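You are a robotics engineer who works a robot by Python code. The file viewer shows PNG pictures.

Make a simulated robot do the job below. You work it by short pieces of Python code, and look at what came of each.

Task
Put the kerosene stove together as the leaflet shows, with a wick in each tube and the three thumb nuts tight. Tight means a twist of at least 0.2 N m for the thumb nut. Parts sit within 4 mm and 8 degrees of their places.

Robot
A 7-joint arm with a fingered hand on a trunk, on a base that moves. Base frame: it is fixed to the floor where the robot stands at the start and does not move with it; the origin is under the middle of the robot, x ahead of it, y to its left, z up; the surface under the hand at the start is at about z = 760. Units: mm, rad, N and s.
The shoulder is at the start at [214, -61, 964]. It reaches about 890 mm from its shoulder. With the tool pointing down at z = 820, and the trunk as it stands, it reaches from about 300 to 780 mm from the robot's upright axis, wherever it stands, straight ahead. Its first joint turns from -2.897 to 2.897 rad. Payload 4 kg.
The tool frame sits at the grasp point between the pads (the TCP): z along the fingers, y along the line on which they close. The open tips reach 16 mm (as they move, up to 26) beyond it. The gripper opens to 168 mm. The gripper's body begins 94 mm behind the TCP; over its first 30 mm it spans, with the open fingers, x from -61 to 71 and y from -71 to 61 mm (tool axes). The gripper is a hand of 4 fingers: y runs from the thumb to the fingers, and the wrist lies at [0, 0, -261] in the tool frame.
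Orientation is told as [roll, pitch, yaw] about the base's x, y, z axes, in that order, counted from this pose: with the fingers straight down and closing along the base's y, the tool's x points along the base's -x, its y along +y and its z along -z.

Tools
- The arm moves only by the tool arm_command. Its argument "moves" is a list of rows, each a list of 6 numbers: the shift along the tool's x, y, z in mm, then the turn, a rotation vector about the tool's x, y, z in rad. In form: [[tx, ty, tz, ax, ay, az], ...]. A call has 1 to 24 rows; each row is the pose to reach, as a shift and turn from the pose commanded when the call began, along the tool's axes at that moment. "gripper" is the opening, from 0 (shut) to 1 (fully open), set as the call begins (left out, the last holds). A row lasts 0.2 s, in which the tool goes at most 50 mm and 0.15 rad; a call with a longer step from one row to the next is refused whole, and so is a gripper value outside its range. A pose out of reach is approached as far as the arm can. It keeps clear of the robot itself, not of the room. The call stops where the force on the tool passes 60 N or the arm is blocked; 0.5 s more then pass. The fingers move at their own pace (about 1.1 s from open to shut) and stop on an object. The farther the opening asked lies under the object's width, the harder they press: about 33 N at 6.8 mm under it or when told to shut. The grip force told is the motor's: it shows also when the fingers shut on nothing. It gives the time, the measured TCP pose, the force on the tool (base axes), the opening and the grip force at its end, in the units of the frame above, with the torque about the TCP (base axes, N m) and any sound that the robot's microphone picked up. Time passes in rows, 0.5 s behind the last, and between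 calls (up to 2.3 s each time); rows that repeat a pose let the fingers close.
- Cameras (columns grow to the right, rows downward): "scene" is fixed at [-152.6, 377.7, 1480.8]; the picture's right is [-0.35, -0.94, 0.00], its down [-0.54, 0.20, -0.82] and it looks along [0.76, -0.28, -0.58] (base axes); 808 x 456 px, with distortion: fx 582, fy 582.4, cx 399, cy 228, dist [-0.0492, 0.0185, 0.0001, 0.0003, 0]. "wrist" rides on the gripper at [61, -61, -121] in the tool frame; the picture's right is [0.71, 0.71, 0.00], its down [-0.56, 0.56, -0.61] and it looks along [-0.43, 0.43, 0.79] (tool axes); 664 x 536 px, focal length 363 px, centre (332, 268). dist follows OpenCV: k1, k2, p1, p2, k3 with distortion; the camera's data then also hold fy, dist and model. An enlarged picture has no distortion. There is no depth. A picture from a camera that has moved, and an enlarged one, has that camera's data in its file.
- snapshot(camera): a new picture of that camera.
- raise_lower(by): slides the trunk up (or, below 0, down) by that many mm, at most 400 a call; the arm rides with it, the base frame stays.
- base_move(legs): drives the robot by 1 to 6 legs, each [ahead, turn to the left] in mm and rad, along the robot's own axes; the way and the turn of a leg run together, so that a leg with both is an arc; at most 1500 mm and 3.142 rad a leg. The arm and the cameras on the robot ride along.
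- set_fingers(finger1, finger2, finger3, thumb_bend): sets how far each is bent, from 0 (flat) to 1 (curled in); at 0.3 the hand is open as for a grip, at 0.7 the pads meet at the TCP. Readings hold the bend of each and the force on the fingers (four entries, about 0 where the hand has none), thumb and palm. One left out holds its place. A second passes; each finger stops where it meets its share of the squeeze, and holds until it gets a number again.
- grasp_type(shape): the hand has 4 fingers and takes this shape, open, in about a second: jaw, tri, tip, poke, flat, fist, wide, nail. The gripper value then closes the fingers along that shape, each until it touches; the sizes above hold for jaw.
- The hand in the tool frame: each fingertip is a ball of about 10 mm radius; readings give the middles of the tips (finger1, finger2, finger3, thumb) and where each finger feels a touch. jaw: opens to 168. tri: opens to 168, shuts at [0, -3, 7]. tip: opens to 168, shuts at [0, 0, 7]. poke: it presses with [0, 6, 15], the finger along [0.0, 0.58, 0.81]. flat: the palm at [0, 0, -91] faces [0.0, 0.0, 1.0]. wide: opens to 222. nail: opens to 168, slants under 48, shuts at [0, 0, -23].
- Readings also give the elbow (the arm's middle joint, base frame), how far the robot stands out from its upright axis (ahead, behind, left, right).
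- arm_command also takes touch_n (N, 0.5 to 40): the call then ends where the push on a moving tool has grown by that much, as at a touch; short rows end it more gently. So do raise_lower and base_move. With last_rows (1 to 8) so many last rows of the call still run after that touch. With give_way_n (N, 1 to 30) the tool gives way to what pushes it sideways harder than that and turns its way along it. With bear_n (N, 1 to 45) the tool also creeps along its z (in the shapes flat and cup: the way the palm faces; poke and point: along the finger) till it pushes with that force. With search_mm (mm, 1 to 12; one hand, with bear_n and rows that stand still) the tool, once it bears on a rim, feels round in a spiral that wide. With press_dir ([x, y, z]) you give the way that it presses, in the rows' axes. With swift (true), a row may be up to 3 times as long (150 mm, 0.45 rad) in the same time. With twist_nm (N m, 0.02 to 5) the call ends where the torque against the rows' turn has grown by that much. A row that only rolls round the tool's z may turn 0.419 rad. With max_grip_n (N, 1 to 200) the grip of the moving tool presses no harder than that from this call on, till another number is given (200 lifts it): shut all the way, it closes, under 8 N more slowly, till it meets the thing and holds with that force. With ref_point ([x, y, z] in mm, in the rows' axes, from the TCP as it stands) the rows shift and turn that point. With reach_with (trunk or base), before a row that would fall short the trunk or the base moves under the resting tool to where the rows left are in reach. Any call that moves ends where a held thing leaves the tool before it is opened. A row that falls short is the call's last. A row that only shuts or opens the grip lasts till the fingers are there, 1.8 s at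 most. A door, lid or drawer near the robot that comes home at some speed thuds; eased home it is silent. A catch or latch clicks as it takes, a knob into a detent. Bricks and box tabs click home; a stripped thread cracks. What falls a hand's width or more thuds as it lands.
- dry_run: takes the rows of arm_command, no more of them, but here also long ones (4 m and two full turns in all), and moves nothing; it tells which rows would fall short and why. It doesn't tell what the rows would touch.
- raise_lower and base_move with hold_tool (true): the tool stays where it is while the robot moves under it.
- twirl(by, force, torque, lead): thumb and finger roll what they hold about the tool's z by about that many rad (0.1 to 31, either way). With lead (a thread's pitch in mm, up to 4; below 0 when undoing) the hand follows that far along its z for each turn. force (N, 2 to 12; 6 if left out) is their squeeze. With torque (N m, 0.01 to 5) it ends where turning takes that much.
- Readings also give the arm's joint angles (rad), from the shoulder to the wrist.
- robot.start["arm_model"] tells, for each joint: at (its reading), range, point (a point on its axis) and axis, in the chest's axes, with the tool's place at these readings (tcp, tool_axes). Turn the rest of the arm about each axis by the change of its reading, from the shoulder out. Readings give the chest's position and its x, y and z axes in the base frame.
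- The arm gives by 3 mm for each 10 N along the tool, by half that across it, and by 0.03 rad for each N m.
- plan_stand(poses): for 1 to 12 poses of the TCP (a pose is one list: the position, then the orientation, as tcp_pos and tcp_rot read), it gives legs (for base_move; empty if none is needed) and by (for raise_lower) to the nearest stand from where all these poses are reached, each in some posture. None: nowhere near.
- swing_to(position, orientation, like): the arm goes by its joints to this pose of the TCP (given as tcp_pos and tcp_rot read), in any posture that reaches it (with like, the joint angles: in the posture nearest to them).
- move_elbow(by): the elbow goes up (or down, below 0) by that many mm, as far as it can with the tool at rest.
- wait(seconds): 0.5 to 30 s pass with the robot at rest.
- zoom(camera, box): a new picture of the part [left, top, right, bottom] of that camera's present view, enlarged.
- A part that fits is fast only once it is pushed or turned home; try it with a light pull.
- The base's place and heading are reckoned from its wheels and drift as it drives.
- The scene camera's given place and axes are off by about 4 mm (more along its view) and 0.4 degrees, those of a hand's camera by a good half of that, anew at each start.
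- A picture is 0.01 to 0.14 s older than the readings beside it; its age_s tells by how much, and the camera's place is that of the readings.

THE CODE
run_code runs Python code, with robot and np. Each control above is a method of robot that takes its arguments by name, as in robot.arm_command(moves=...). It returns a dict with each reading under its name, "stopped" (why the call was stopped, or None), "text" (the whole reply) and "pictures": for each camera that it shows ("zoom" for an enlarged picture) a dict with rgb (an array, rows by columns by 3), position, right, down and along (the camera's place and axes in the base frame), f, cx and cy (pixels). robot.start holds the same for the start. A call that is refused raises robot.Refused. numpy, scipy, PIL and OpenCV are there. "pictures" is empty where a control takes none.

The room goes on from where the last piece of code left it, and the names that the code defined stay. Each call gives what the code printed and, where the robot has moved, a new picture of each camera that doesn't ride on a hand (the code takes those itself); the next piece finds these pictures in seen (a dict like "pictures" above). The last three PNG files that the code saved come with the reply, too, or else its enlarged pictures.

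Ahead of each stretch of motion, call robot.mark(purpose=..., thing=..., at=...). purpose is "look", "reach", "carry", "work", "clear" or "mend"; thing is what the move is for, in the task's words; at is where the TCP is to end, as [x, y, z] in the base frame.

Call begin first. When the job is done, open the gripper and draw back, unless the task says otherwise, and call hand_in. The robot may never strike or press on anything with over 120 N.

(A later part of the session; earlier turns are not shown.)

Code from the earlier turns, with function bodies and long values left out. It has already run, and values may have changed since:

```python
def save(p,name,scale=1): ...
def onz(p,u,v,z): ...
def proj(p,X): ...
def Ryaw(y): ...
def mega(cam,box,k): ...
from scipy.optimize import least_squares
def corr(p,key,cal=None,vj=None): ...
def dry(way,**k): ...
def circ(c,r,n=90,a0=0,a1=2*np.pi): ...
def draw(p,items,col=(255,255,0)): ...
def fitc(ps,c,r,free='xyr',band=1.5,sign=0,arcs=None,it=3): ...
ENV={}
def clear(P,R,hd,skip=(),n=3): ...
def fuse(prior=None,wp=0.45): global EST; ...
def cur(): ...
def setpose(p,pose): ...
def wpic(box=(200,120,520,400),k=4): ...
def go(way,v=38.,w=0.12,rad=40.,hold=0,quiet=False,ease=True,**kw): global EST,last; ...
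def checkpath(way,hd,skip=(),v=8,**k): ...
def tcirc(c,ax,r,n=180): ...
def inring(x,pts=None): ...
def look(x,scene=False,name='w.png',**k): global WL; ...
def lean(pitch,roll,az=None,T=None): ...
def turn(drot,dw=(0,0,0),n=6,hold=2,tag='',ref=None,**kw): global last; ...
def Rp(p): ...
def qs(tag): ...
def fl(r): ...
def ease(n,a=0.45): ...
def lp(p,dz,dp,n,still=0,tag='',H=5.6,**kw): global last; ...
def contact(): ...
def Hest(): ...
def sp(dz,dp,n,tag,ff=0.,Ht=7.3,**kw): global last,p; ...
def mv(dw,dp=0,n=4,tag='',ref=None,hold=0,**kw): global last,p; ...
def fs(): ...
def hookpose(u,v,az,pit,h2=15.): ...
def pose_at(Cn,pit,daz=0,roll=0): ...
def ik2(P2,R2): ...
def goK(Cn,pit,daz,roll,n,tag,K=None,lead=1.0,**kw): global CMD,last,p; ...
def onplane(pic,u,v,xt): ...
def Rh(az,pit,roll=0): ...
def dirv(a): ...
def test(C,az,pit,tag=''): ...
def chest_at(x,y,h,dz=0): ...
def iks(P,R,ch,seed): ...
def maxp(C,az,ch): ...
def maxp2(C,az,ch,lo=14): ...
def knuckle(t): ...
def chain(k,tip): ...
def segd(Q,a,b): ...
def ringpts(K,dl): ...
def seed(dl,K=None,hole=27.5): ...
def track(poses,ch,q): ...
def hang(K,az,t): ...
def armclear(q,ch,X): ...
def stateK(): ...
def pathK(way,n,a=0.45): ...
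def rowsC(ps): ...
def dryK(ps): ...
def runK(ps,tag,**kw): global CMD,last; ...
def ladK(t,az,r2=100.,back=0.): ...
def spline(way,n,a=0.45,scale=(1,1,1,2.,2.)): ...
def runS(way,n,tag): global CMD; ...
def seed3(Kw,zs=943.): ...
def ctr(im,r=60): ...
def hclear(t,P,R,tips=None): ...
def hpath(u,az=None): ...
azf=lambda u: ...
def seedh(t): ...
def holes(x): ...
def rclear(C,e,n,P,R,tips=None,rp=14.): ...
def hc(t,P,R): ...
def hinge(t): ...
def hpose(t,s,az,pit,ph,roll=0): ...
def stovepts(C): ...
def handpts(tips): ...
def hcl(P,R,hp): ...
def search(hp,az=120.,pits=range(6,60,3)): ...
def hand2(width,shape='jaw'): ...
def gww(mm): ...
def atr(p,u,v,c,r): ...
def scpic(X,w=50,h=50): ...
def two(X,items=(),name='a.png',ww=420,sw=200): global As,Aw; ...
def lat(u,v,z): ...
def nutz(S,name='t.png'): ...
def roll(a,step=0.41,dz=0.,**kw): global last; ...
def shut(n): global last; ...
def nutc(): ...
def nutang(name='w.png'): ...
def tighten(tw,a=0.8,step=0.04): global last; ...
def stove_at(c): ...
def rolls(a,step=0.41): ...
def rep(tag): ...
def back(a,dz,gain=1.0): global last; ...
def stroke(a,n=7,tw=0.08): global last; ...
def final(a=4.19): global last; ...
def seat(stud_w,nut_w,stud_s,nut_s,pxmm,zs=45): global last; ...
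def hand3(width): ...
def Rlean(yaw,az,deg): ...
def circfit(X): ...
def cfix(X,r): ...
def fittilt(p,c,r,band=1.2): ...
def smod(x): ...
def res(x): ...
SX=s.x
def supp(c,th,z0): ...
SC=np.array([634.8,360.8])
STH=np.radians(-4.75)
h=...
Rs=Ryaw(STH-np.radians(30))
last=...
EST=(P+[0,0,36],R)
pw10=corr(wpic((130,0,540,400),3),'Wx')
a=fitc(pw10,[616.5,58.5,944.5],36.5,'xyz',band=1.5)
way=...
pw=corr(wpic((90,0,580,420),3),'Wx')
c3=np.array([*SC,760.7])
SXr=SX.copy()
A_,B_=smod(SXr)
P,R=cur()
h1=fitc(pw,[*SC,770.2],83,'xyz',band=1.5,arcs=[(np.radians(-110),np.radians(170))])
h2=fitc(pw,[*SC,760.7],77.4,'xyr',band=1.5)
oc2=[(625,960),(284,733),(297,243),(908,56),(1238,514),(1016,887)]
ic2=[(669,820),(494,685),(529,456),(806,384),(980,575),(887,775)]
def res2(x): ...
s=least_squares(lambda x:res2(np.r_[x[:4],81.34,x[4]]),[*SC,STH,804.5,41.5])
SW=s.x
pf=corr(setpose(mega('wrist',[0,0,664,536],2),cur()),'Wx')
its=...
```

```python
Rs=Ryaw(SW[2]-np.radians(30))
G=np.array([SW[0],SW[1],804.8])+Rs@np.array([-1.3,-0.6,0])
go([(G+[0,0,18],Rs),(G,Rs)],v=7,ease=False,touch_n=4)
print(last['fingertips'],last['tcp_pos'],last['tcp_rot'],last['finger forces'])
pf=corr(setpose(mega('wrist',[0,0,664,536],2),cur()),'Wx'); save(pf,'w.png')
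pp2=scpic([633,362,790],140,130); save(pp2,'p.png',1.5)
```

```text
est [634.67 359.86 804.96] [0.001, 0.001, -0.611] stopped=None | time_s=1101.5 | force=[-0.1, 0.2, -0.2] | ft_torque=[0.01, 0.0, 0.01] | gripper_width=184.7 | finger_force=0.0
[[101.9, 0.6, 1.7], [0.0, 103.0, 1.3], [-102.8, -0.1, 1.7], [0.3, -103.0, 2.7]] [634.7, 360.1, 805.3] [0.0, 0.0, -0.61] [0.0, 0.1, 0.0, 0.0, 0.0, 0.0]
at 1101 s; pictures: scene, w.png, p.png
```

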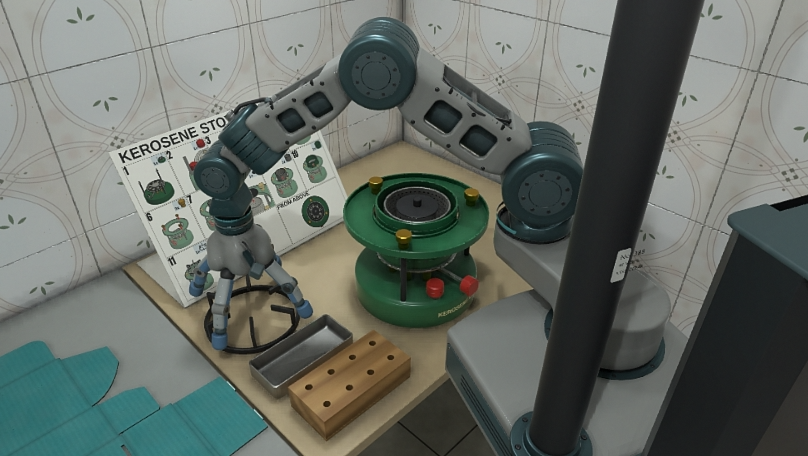

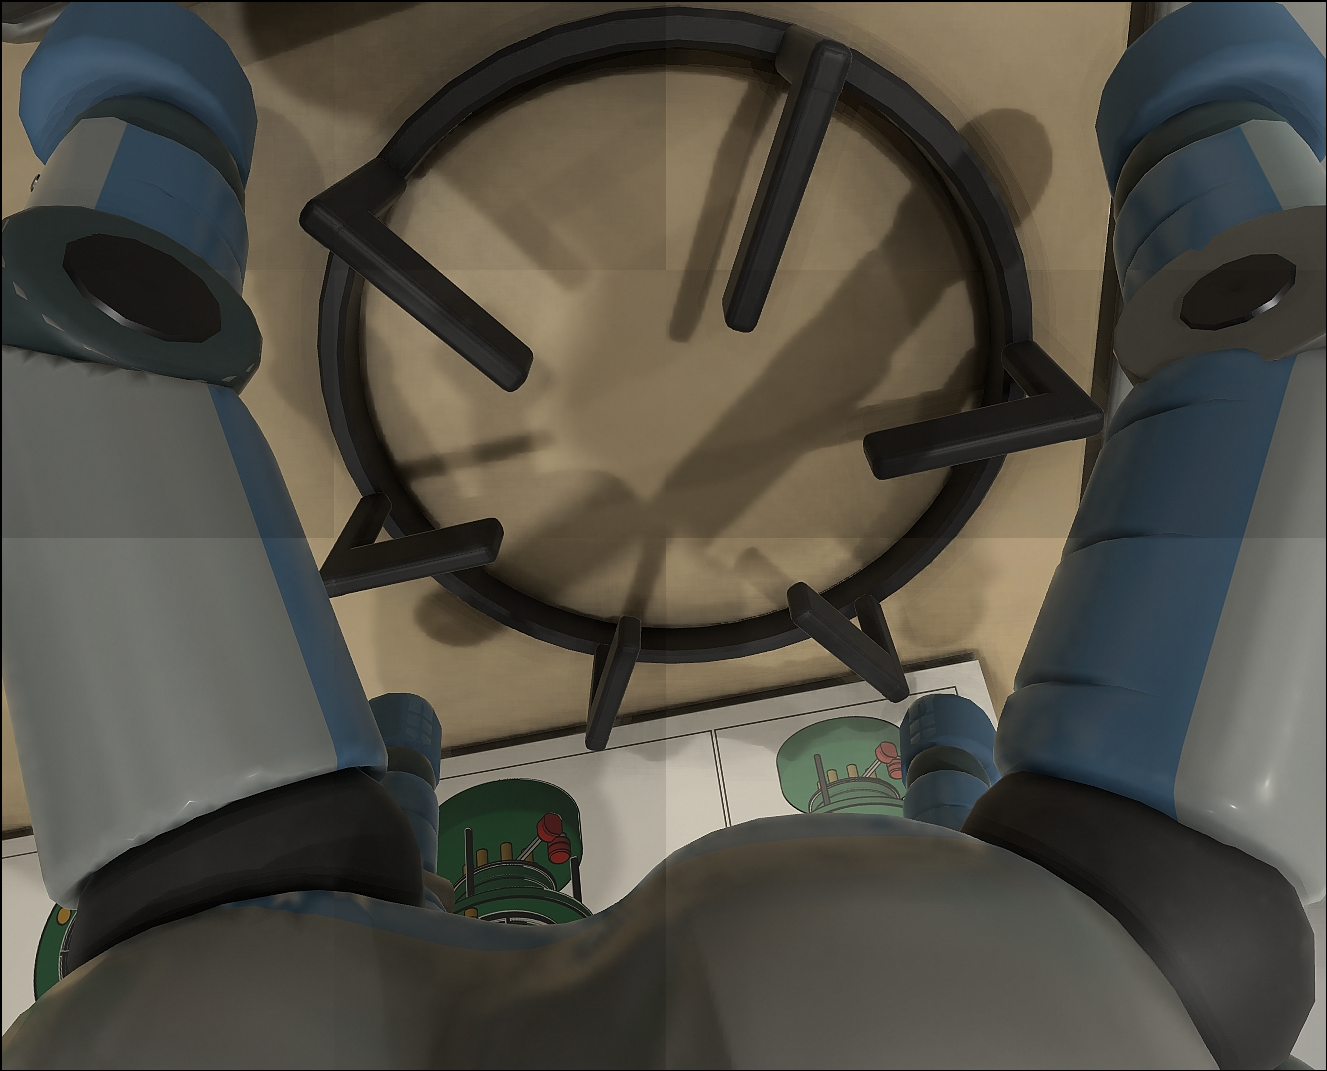

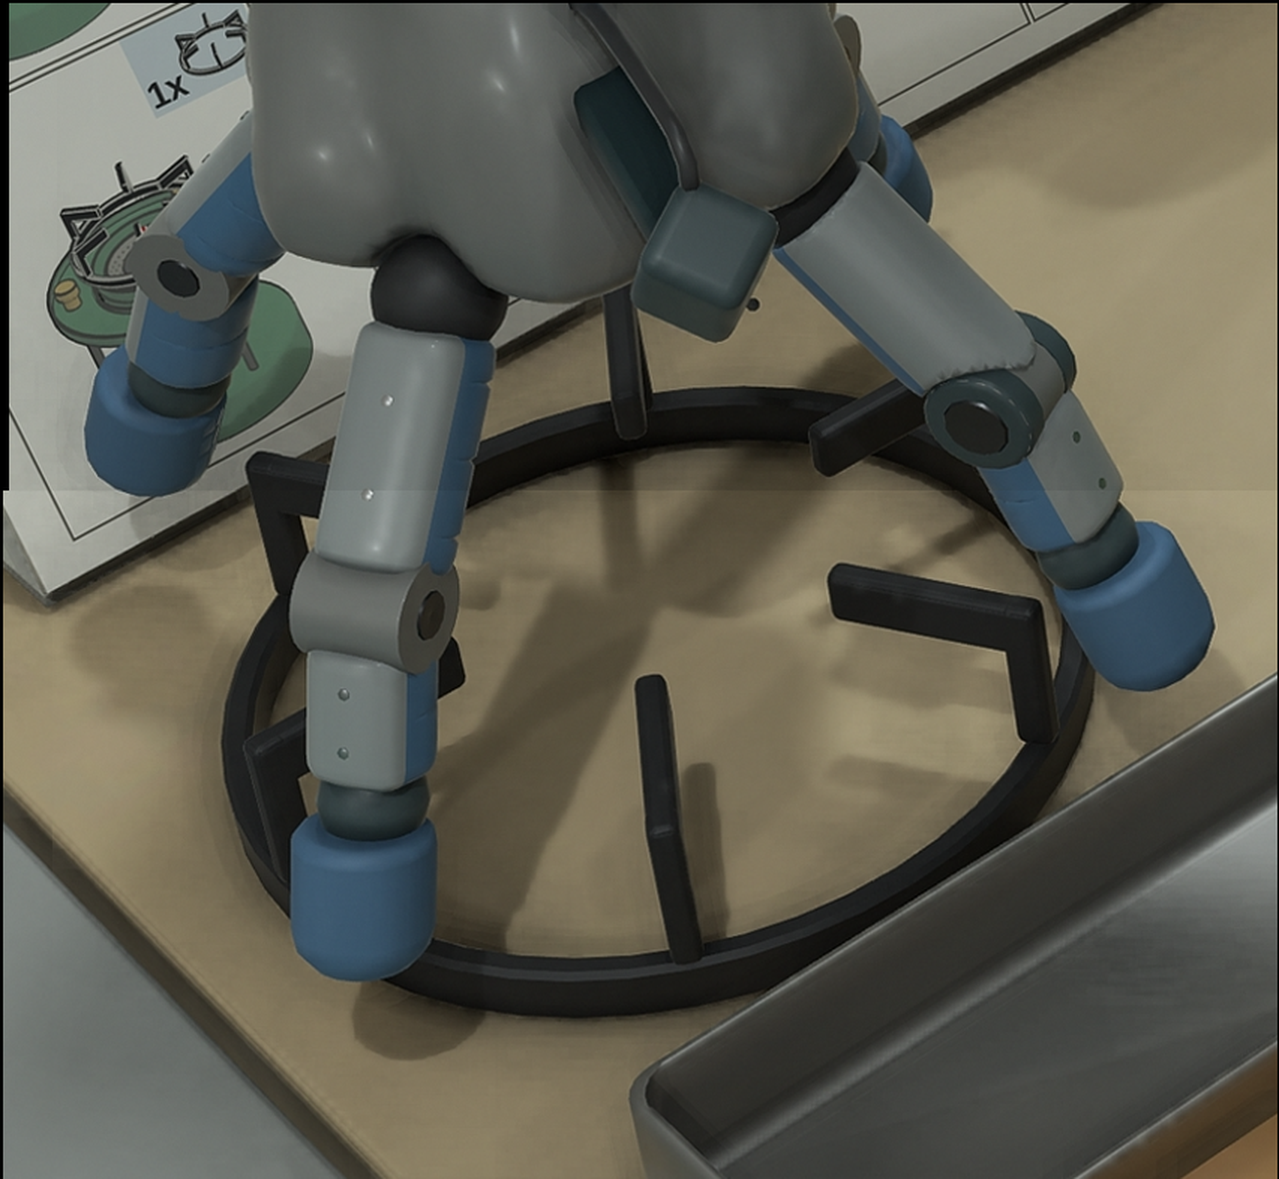

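```python
P,R=cur()
h1=fitc(pf,[*SW[:2],770.1],83,'xyz',band=1.5,arcs=[(np.radians(-110),np.radians(170))]); print(h1, R.T@(h1[0][:3]-P))
for uv in [(314,213),(899,694),(515,380),(801,620)]:
    print(R.T@(onz(pf,*uv,804.6)-P))
off=R.T@(h1[0][:3]-P)
if abs(off[0]-1.3)<1.3:
    last=robot.arm_command(moves=[[0]*6],gripper=gww(152),max_grip_n=14); fuse(EST[0])
    print(last['time_s'],last['gripper_width'],last['finger forces'],last['touch'],last['fingertips'],last['force'],last['ft_torque'])
    pf=corr(setpose(mega('wrist',[0,0,664,536],2),cur()),'Wx'); save(pf,'w.png')
    pp2=scpic([633,362,790],140,130); save(pp2,'p.png',1.5)
```

```text
(array([634.18, 361.63, 770.24,  83.  ]), 0.09, 62) [ 1.39  1.15 34.73]
[  2.27 -80.09   0.32]
[ 2.26 81.5   0.41]
[  2.   -40.46   0.34]
[ 0.95 43.4   0.39]
1102.4 159.0 [0.1, 10.2, 0.1, 0.0, 11.4, 0.0] [None, [-0.4, 83.6, -0.8], None, [0.2, -82.2, -1.0]] [[81.0, -0.4, 8.7], [0.4, 92.3, 6.2], [-80.6, 0.1, 9.3], [0.2, -90.5, 5.1]] [-1.3, -1.5, 0.2] [0.11, -0.08, 0.0]
at 1102 s; pictures: scene, w.png, p.png
```

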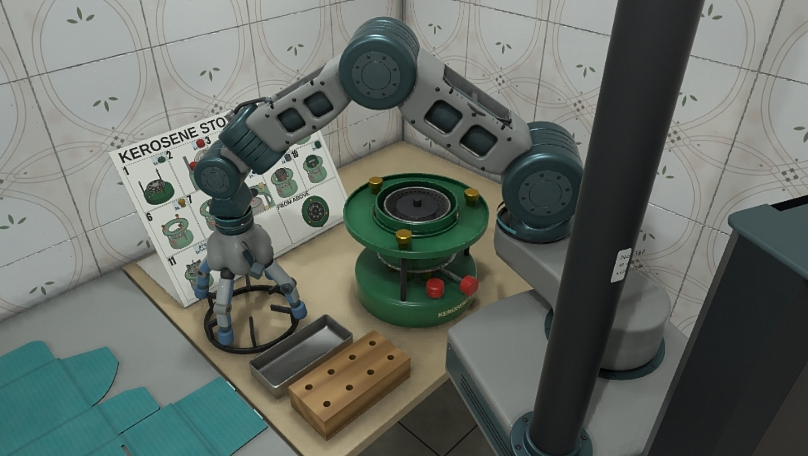

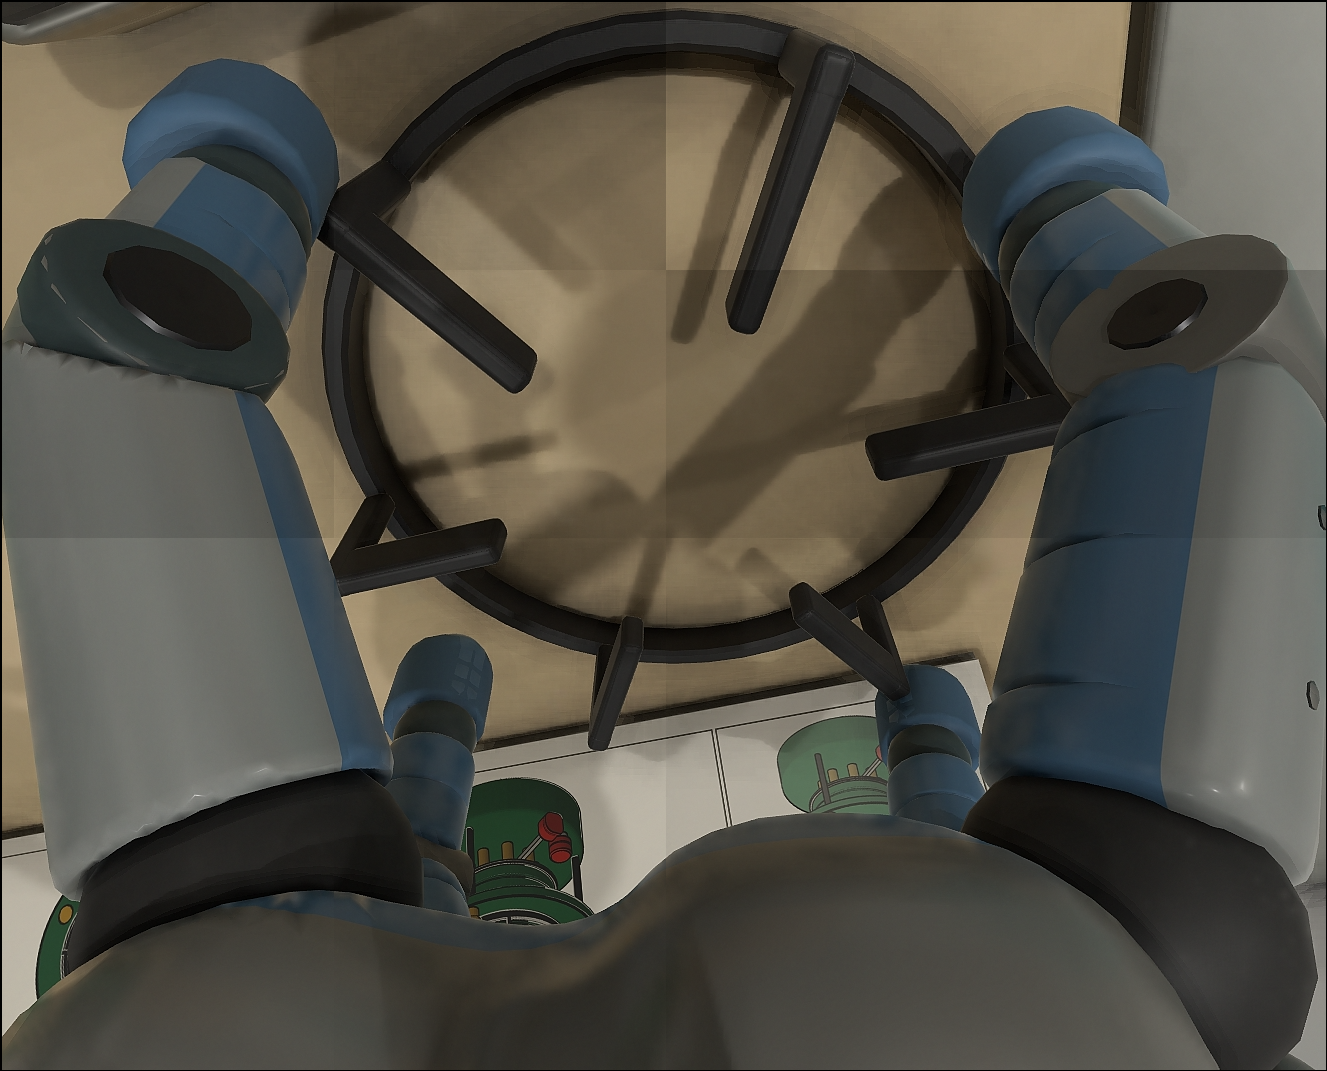

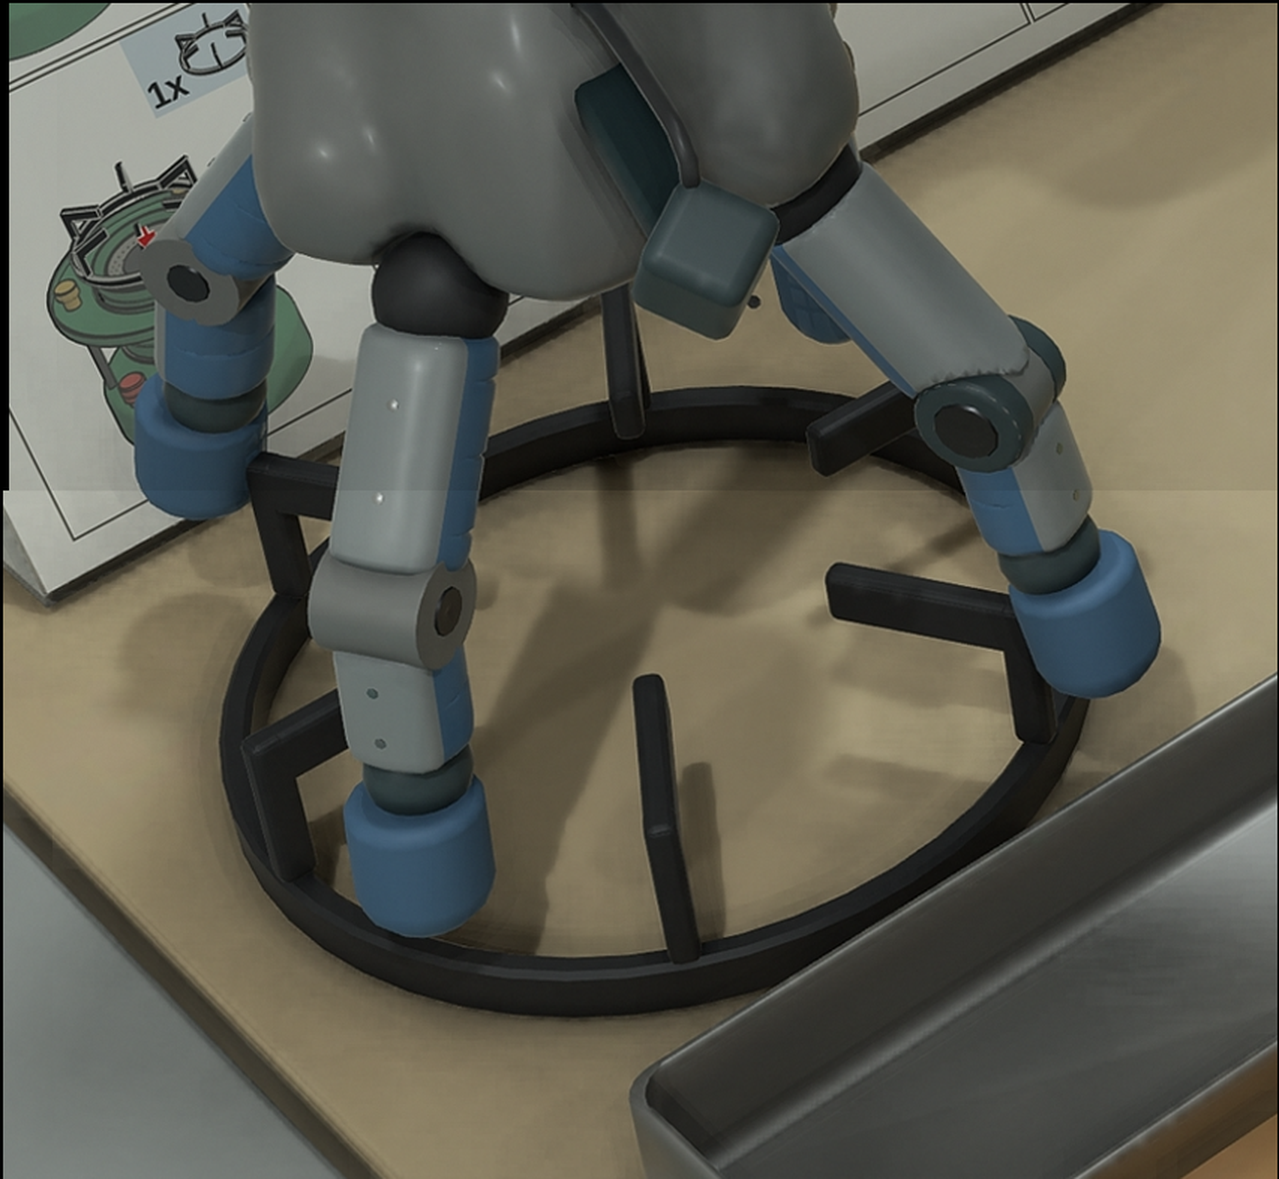

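```python
P,R=cur()
Rp=Ryaw(np.radians(-3.0-30))
robot.mark(purpose='carry',thing='pan support',at=[617.5,60,972.])
go([(P+[0,0,10],R),(P+[0,0,40],R)],v=8)
print(last['gripper_width'],last['finger forces'],last['touch'])
P,R=cur()
pf=corr(setpose(mega('wrist',[0,0,664,536],2),cur()),'Wx'); save(pf,'w.png')
h=fitc(pf,P+R@np.array([1.6,1.6,34.7]),83,'xyz',band=1.5,arcs=[(np.radians(-110),np.radians(170))]); print(h,R.T@(h[0][:3]-P))
pp2=scpic([633,362,820],140,130); save(pp2,'p.png',1.5)
```

```text
est [636.71 361.26 827.22] [0.006, 0.001, -0.612] stopped=stopped in row 6: the held thing left the tool; the commande | time_s=1103.9 | force=[-0.7, -0.2, 0.4] | ft_torque=[0.02, -0.02, -0.01] | gripper_width=152.6 | finger_force=0.0
Traceback (most recent call last):
  File "code405", line 5, in <module>
    print(last['gripper_width'],last['finger forces'],last['touch'])
                                                      ~~~~^^^^^^^^^
KeyError: 'touch'
at 1104 s; pictures: scene
```

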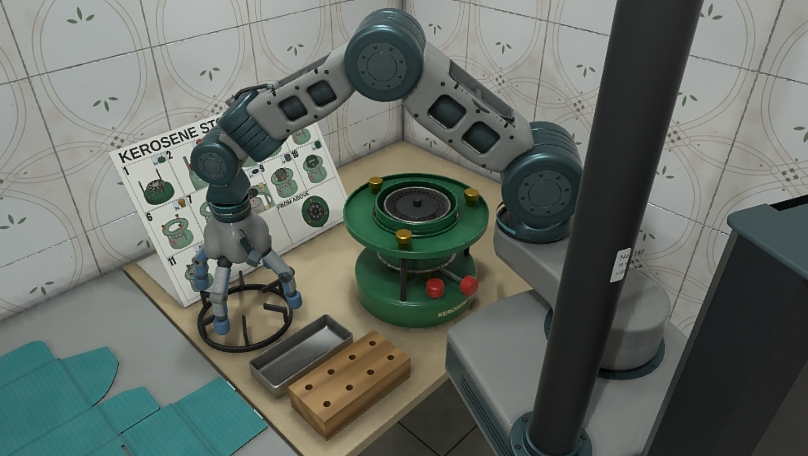

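```python
print(last['text'])
P,R=cur()
pf=corr(setpose(mega('wrist',[0,0,664,536],2),cur()),'Wx'); save(pf,'w.png')
pp2=scpic([633,372,800],140,130); save(pp2,'p.png',1.5)
```

```text
time_s: 1103.9
tcp_pos: [637.5, 360.5, 827.6]
tcp_rot: [0.005, 0.001, -0.611]
force: [-0.7, -0.2, 0.4]
ft_torque: [0.02, -0.02, -0.01]
gripper_width: 152.6
finger_force: 0.0
shape: wide
bend: [0.34, 0.34, 0.34, 0.34]
finger forces: [0.0, 0.1, 0.0, 0.0, 0.1, 0.0]
fingertips: [[85.3, 0.6, 6.4], [-0.3, 85.2, 6.8], [-84.1, -0.2, 6.5], [-0.3, -85.8, 6.6]]
joint angles: [-0.12, -0.969, 0.796, 1.464, 0.002, 0.876, 0.154]
elbow: [525.6, 141.2, 1244.8]
joints allow a turn about the tool's z of: [2.967, -3.142]
trunk travel left (down, up): [-569.0, 21.0]
robot x, y, heading: [212.9, -77.5, 0.024]
stands out: [520.0, 256.0, 510.0, 267.0]
chest position: [209.2, -75.8, 1085.8]
chest axes: [[0.9997, 0.0244, -0.0001], [-0.0244, 0.9997, -0.0002], [0.0001, 0.0002, 1.0]]
stops so far: 3, the hardest at 104 N
stopped in row 6: the held thing left the tool; the commanded pose is now the measured one
at 1104 s; pictures: w.png, p.png
```

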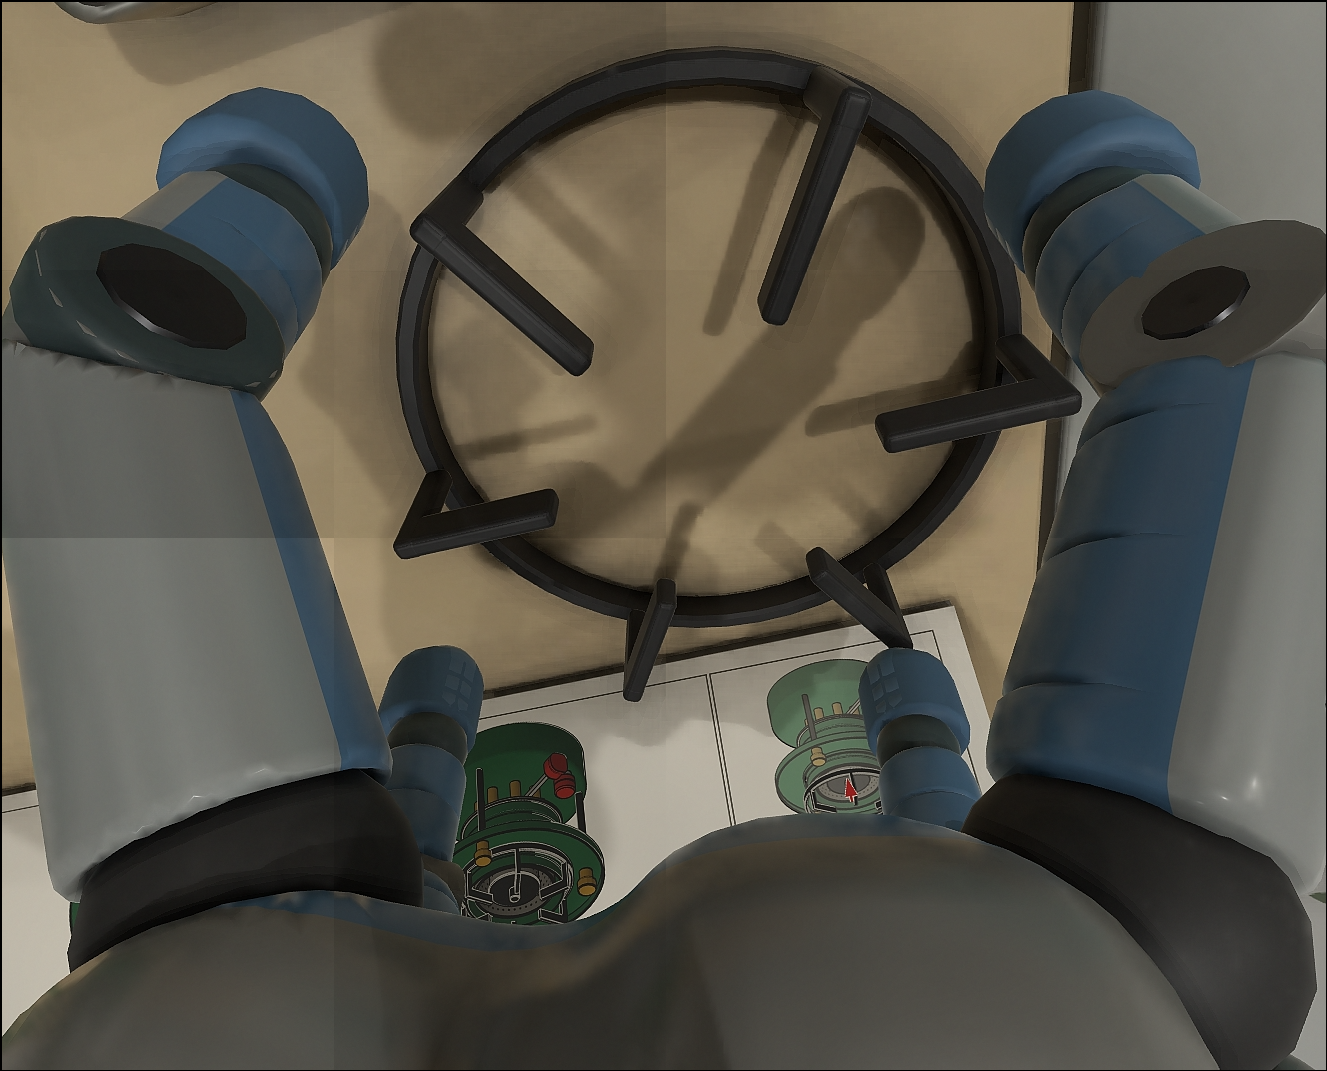

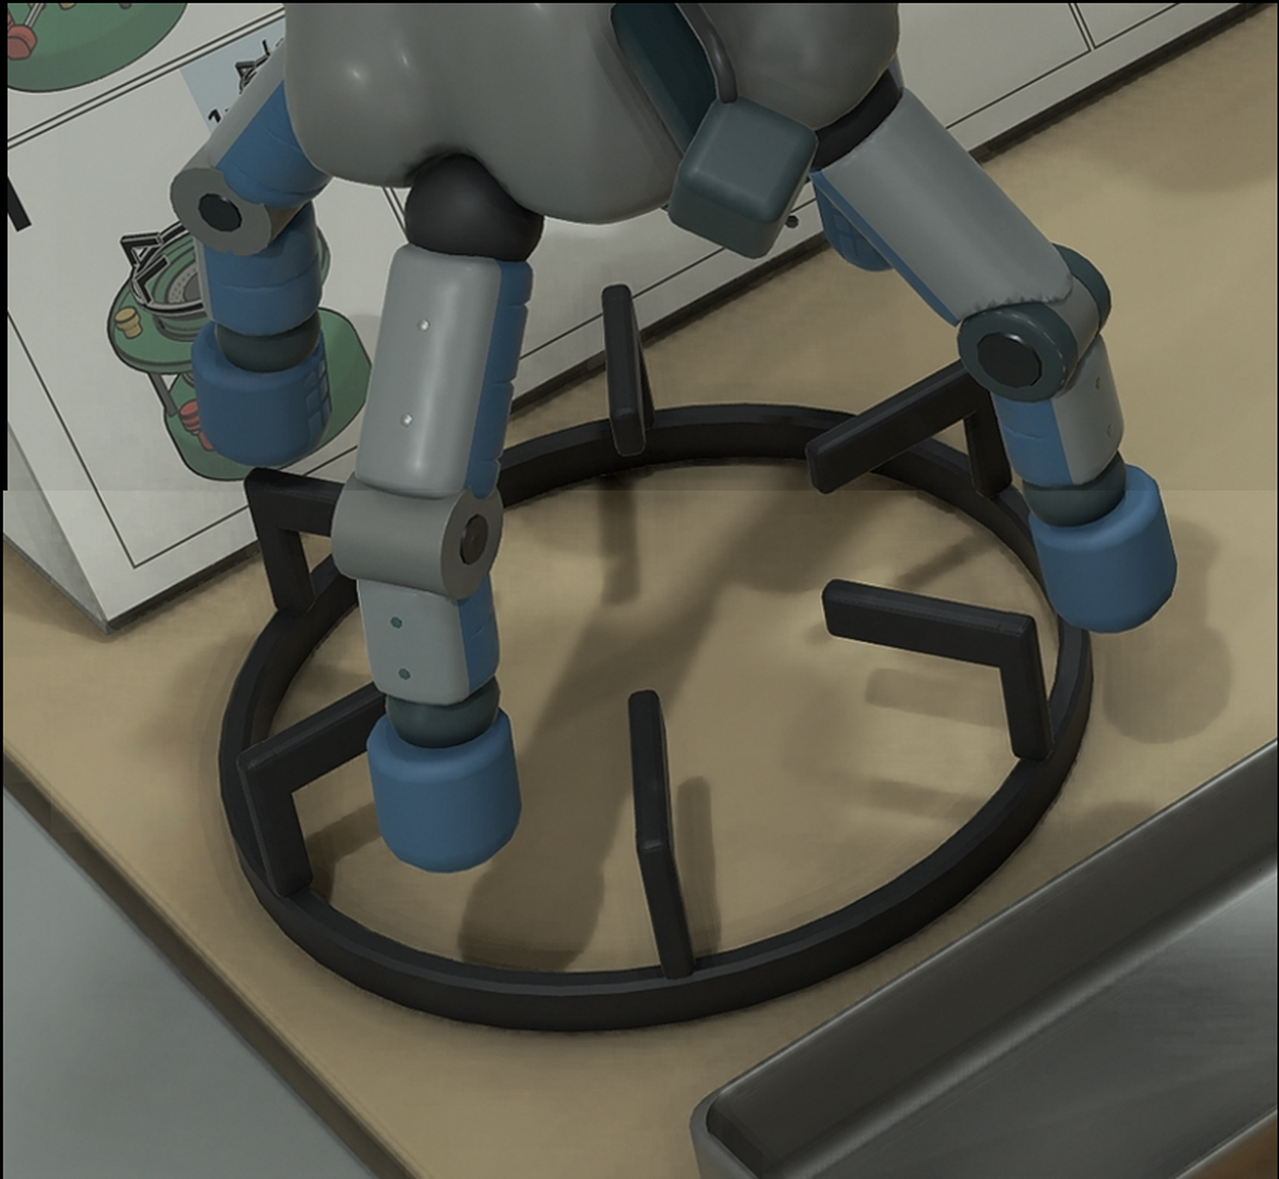

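```python
P,R=cur()
oc3=[(633,693),(403,548),(422,228),(855,97),(1072,405),(903,640)]
ic3=[(665,613),(545,519),(579,368),(775,318),(890,444),(820,577)]
def res3(x):
    A,B=smod(x); return np.r_[(proj(pf,A)-oc3).ravel(),(proj(pf,B)-ic3).ravel()*.5]
s=least_squares(lambda x:res3(np.r_[x[:4],81.34,41.5]),[641,372,STH,804.5]); print(s.x,np.degrees(s.x[2]),np.sqrt(np.mean(s.fun**2)))
SW=s.x
h1=fitc(pf,[*SW[:2],770.1],83,'xyz',band=1.5,arcs=[(np.radians(-110),np.radians(170))]); print(h1)
h2=fitc(pf,[*SW[:2],760.7],77.1,'xy',band=1.5); print(h2)
ENV['support']=supp(SW[:2],SW[2],760.7)
Rs=Ryaw(SW[2]-np.radians(15))
G=np.array([h1[0][0],h1[0][1],777.])+Rs@np.array([-1.3,-0.6,0])
for w in (166,178): print(w,clear(G,Rs,hand3(w),n=4))
way=[(G+[0,0,48],Rs),(G+[0,0,12],Rs)]
checkpath(way,hand3(178),skip=('table',),rad=12); dry(way+[(G-[0,0,4],Rs)])
Rp=Ryaw(np.radians(-18))
print(clear([619,60,927+16.2],Rp,hand3(166),n=5),clear([619,60,927+16.2],Rp,hand3(176),n=5))
```

```text
[642.58 373.75  -0.09 802.35] -5.029593838438463 2.134383285545891
(array([642.64, 373.65, 769.38,  83.  ]), 0.08, 66)
(array([642.12, 373.64, 760.7 ,  77.1 ]), 0.25, 62)
166 [(-3.2, 'support', 'f1'), (-2.2, 'table', 'f1'), (31.1, 'leaflet', 'f2'), (99.0, 'W0', 'f1')]
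178 [(-2.2, 'table', 'f1'), (1.4, 'support', 'f1'), (27.3, 'leaflet', 'f2'), (99.0, 'W0', 'f1')]
clearance {'support': (5.5, 'f2', [637.0, 362.0, 827.0])}
every row is in reach
[(-2.4, 'ring', 'f2'), (1.0, 'nut1', 'f1'), (1.7, 'nut2', 'th'), (2.5, 'drum', 'f2'), (11.4, 'post1', 'f1')] [(-2.4, 'ring', 'th'), (0.7, 'nut1', 'f1'), (1.3, 'nut2', 'th'), (5.9, 'drum', 'f2'), (11.0, 'post2', 'th')]
at 1104 s; pictures: scene
```

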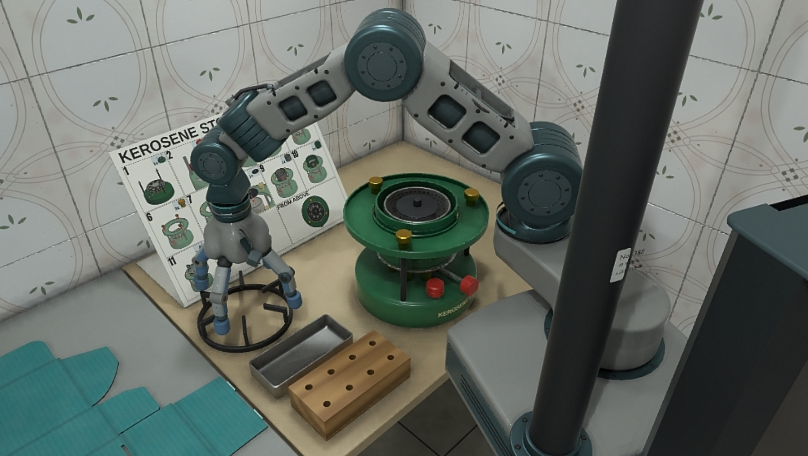

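```python
robot.mark(purpose='mend',thing='pan support',at=list(G))
go([(G+[0,0,49],Rs),(G+[0,0,10],Rs)],v=12,w=0.08,rad=10,gripper=gww(180))
P,R=cur()
pf=corr(setpose(mega('wrist',[0,0,664,536],2),cur()),'Wx'); save(pf,'w.png')
h1=fitc(pf,[*SW[:2],770.1],83,'xyz',band=1.5,arcs=[(np.radians(-110),np.radians(170))]); print(h1,R.T@(h1[0][:3]-P))
print(last['fingertips'],last['finger forces'])
pp2=scpic([640,375,790],140,130); save(pp2,'p.png',1.5)
```

```text
est [643.27 372.41 787.56] [0.004, 0.003, -0.348] stopped=None | time_s=1105.9 | force=[1.0, 0.3, -0.3] | ft_torque=[0.0, 0.0, 0.01] | gripper_width=179.7 | finger_force=0.1
(array([641.96, 373.94, 769.96,  83.  ]), 0.09, 64) [ 1.7   0.93 17.62]
[[100.1, -0.7, 2.2], [-0.3, 99.8, 4.5], [-98.5, -0.1, 3.3], [0.3, -98.8, 3.8]] [0.0, 0.0, 0.1, 0.0, 0.0, 0.0]
at 1106 s; pictures: scene, w.png, p.png
```

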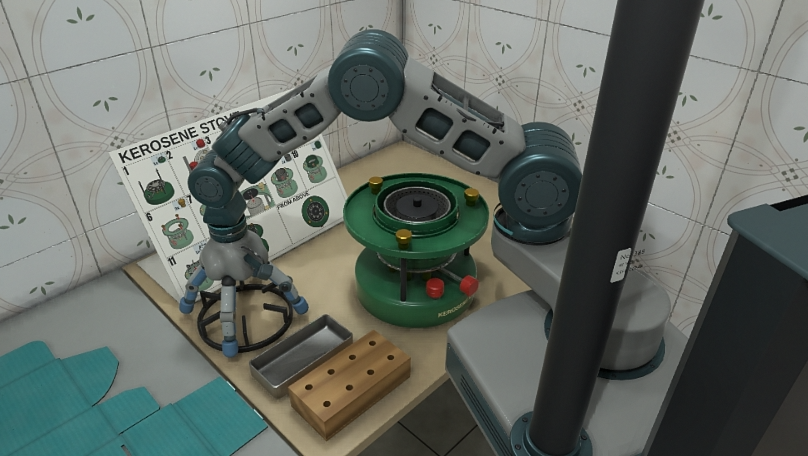

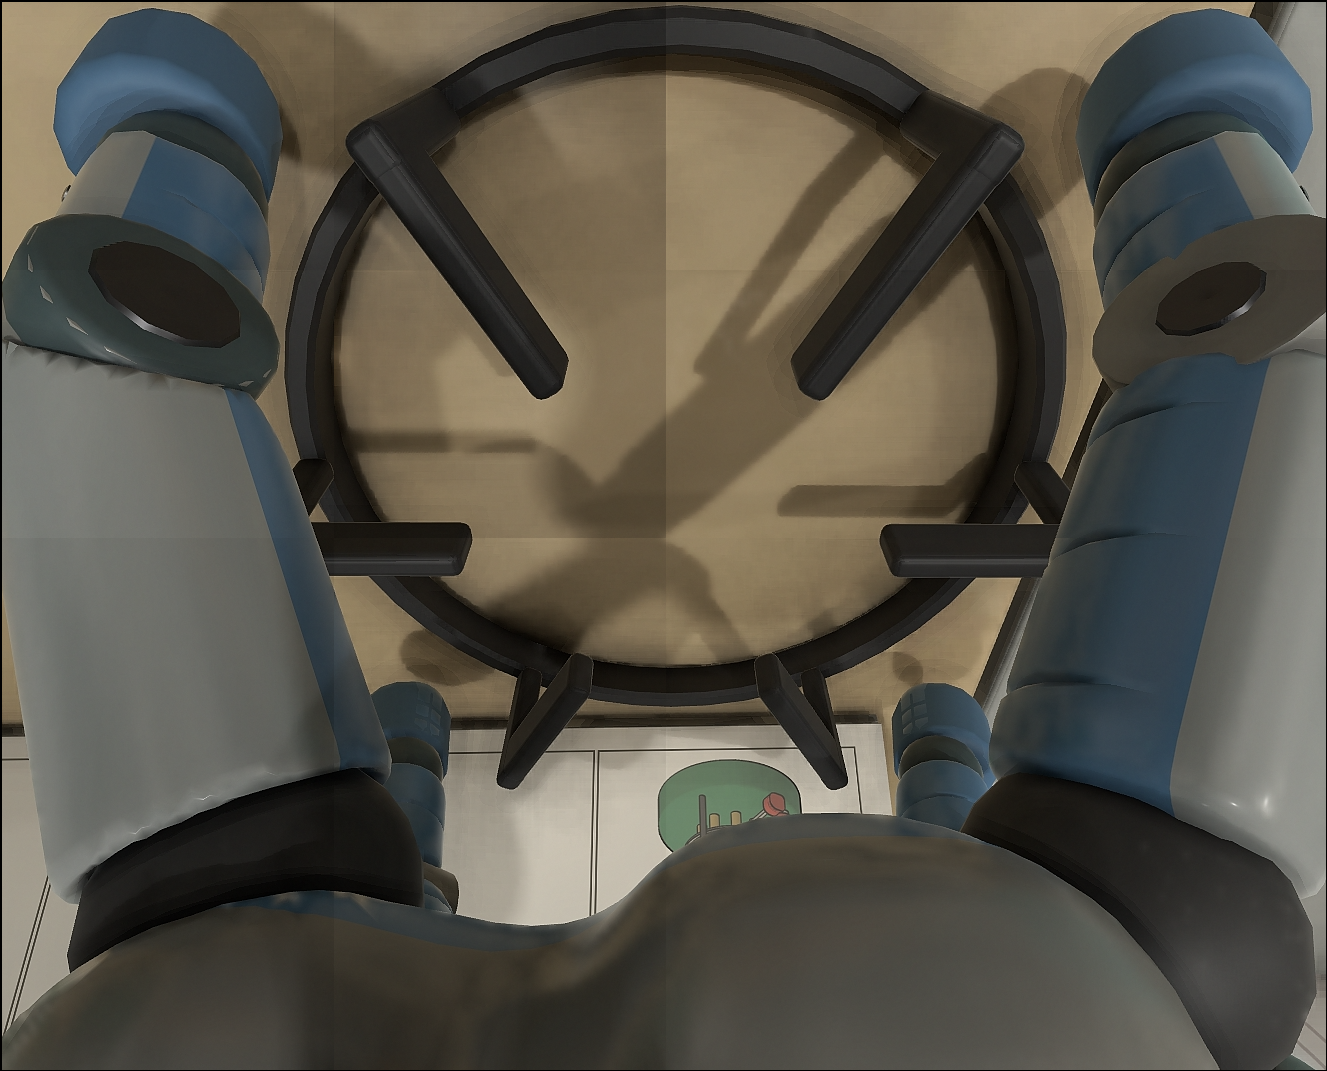

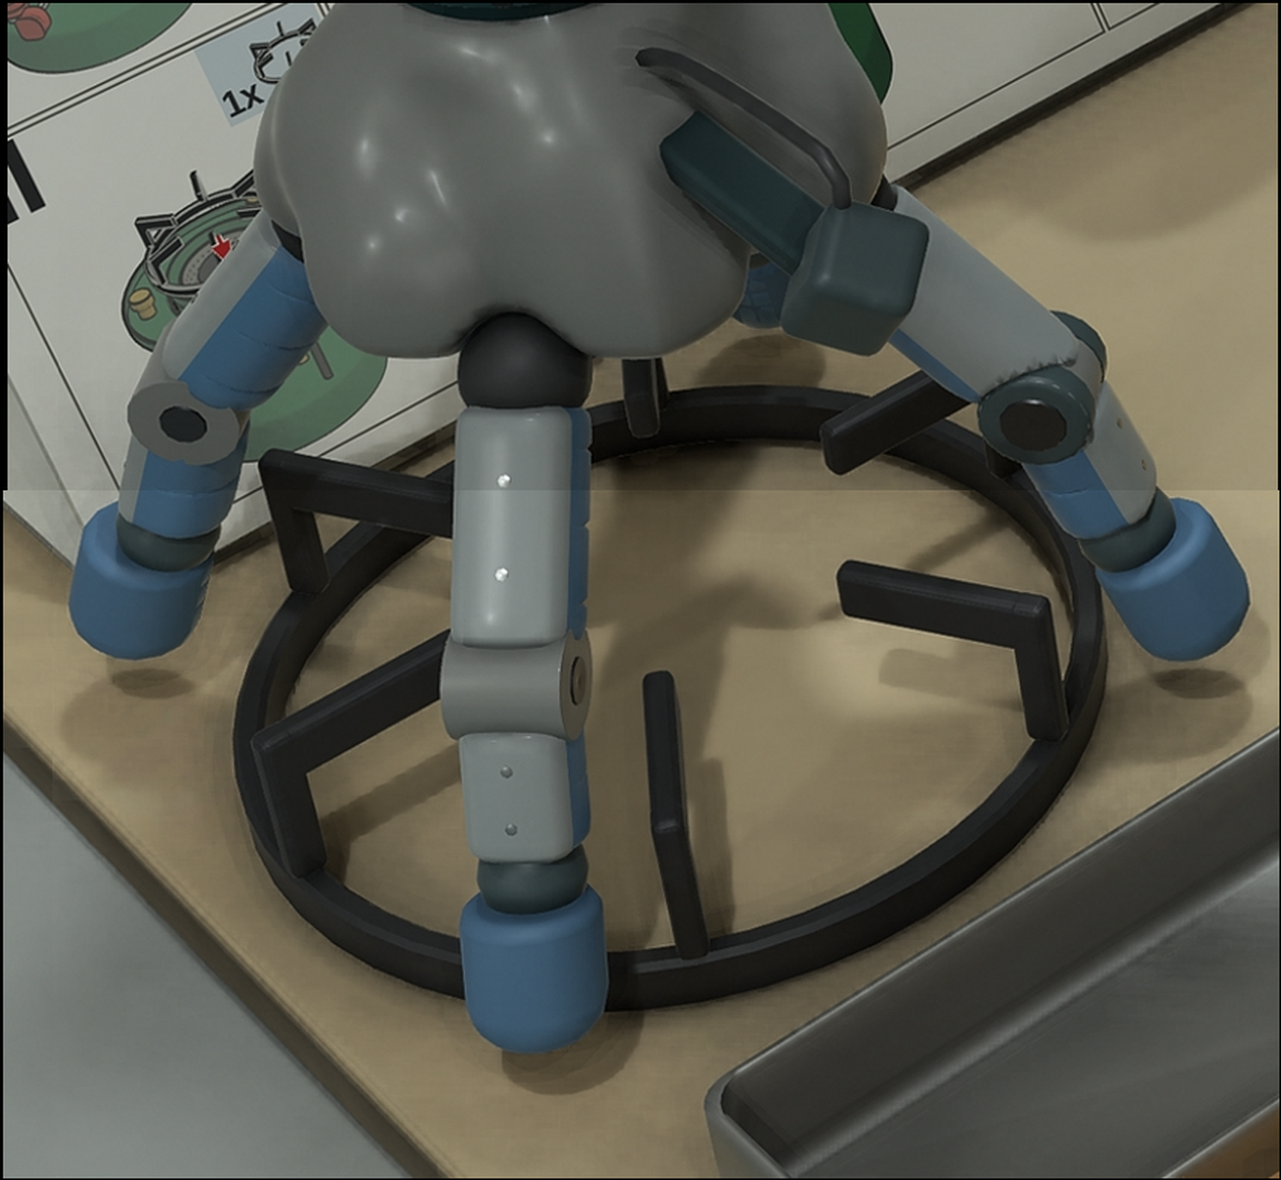

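```python
P,R=cur()
go([(np.array([P[0]-.2,P[1]+.2,771.]),Rs)],v=2.5,ease=False,touch_n=2)
print(last['tcp_pos'],last['tcp_rot'],last['finger forces'],last.get('touch'))
shut(16); fuse(EST[0])
print(EST[0],last['fingertips'],last['ft_torque'])
P,R=cur()
pf=corr(setpose(mega('wrist',[0,0,664,536],2),cur()),'Wx'); save(pf,'w.png')
h1=fitc(pf,[*SW[:2],770.1],83,'xyz',band=1.5,arcs=[(np.radians(-110),np.radians(170))]); print(h1,R.T@(h1[0][:3]-P))
pp2=scpic([640,375,790],140,130); save(pp2,'p.png',1.5)
```

```text
est [641.93 372.93 772.19] [-0.001, -0.002, -0.347] stopped=stopped in row 7: the force on the tool changed by as much a | time_s=1108.1 | force=[0.0, 0.2, 0.5] | ft_torque=[0.04, 0.02, 0.02] | gripper_width=180.3 | finger_force=0.1
[642.2, 373.6, 772.1] [-0.001, -0.004, -0.346] [0.4, 0.4, 0.0, 0.1, 0.4, 0.0] [[99.2, 0.7, 12.0], [0.2, 99.9, 12.5], None, [0.3, -99.3, 12.0]]
shut 1108.8 162.8 [1.5, 1.6, 1.2, 0.0, 2.1, 0.0] [[93.5, 0.2, 12.1], [0.1, 93.2, 13.7], [-89.0, 0.4, 10.1], [-0.1, -87.3, 8.8]] [-0.2, -0.5, 5.2]
[642.13 372.68 773.45] [[93.2, 0.5, 5.6], [-0.5, 93.1, 6.1], [-92.8, 0.0, 6.5], [0.9, -92.8, 5.7]] [0.08, 0.05, -0.01]
(array([642.8 , 374.25, 768.53,  83.  ]), 0.11, 55) [-0.09  1.71  4.93]
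at 1109 s; pictures: scene, w.png, p.png
```

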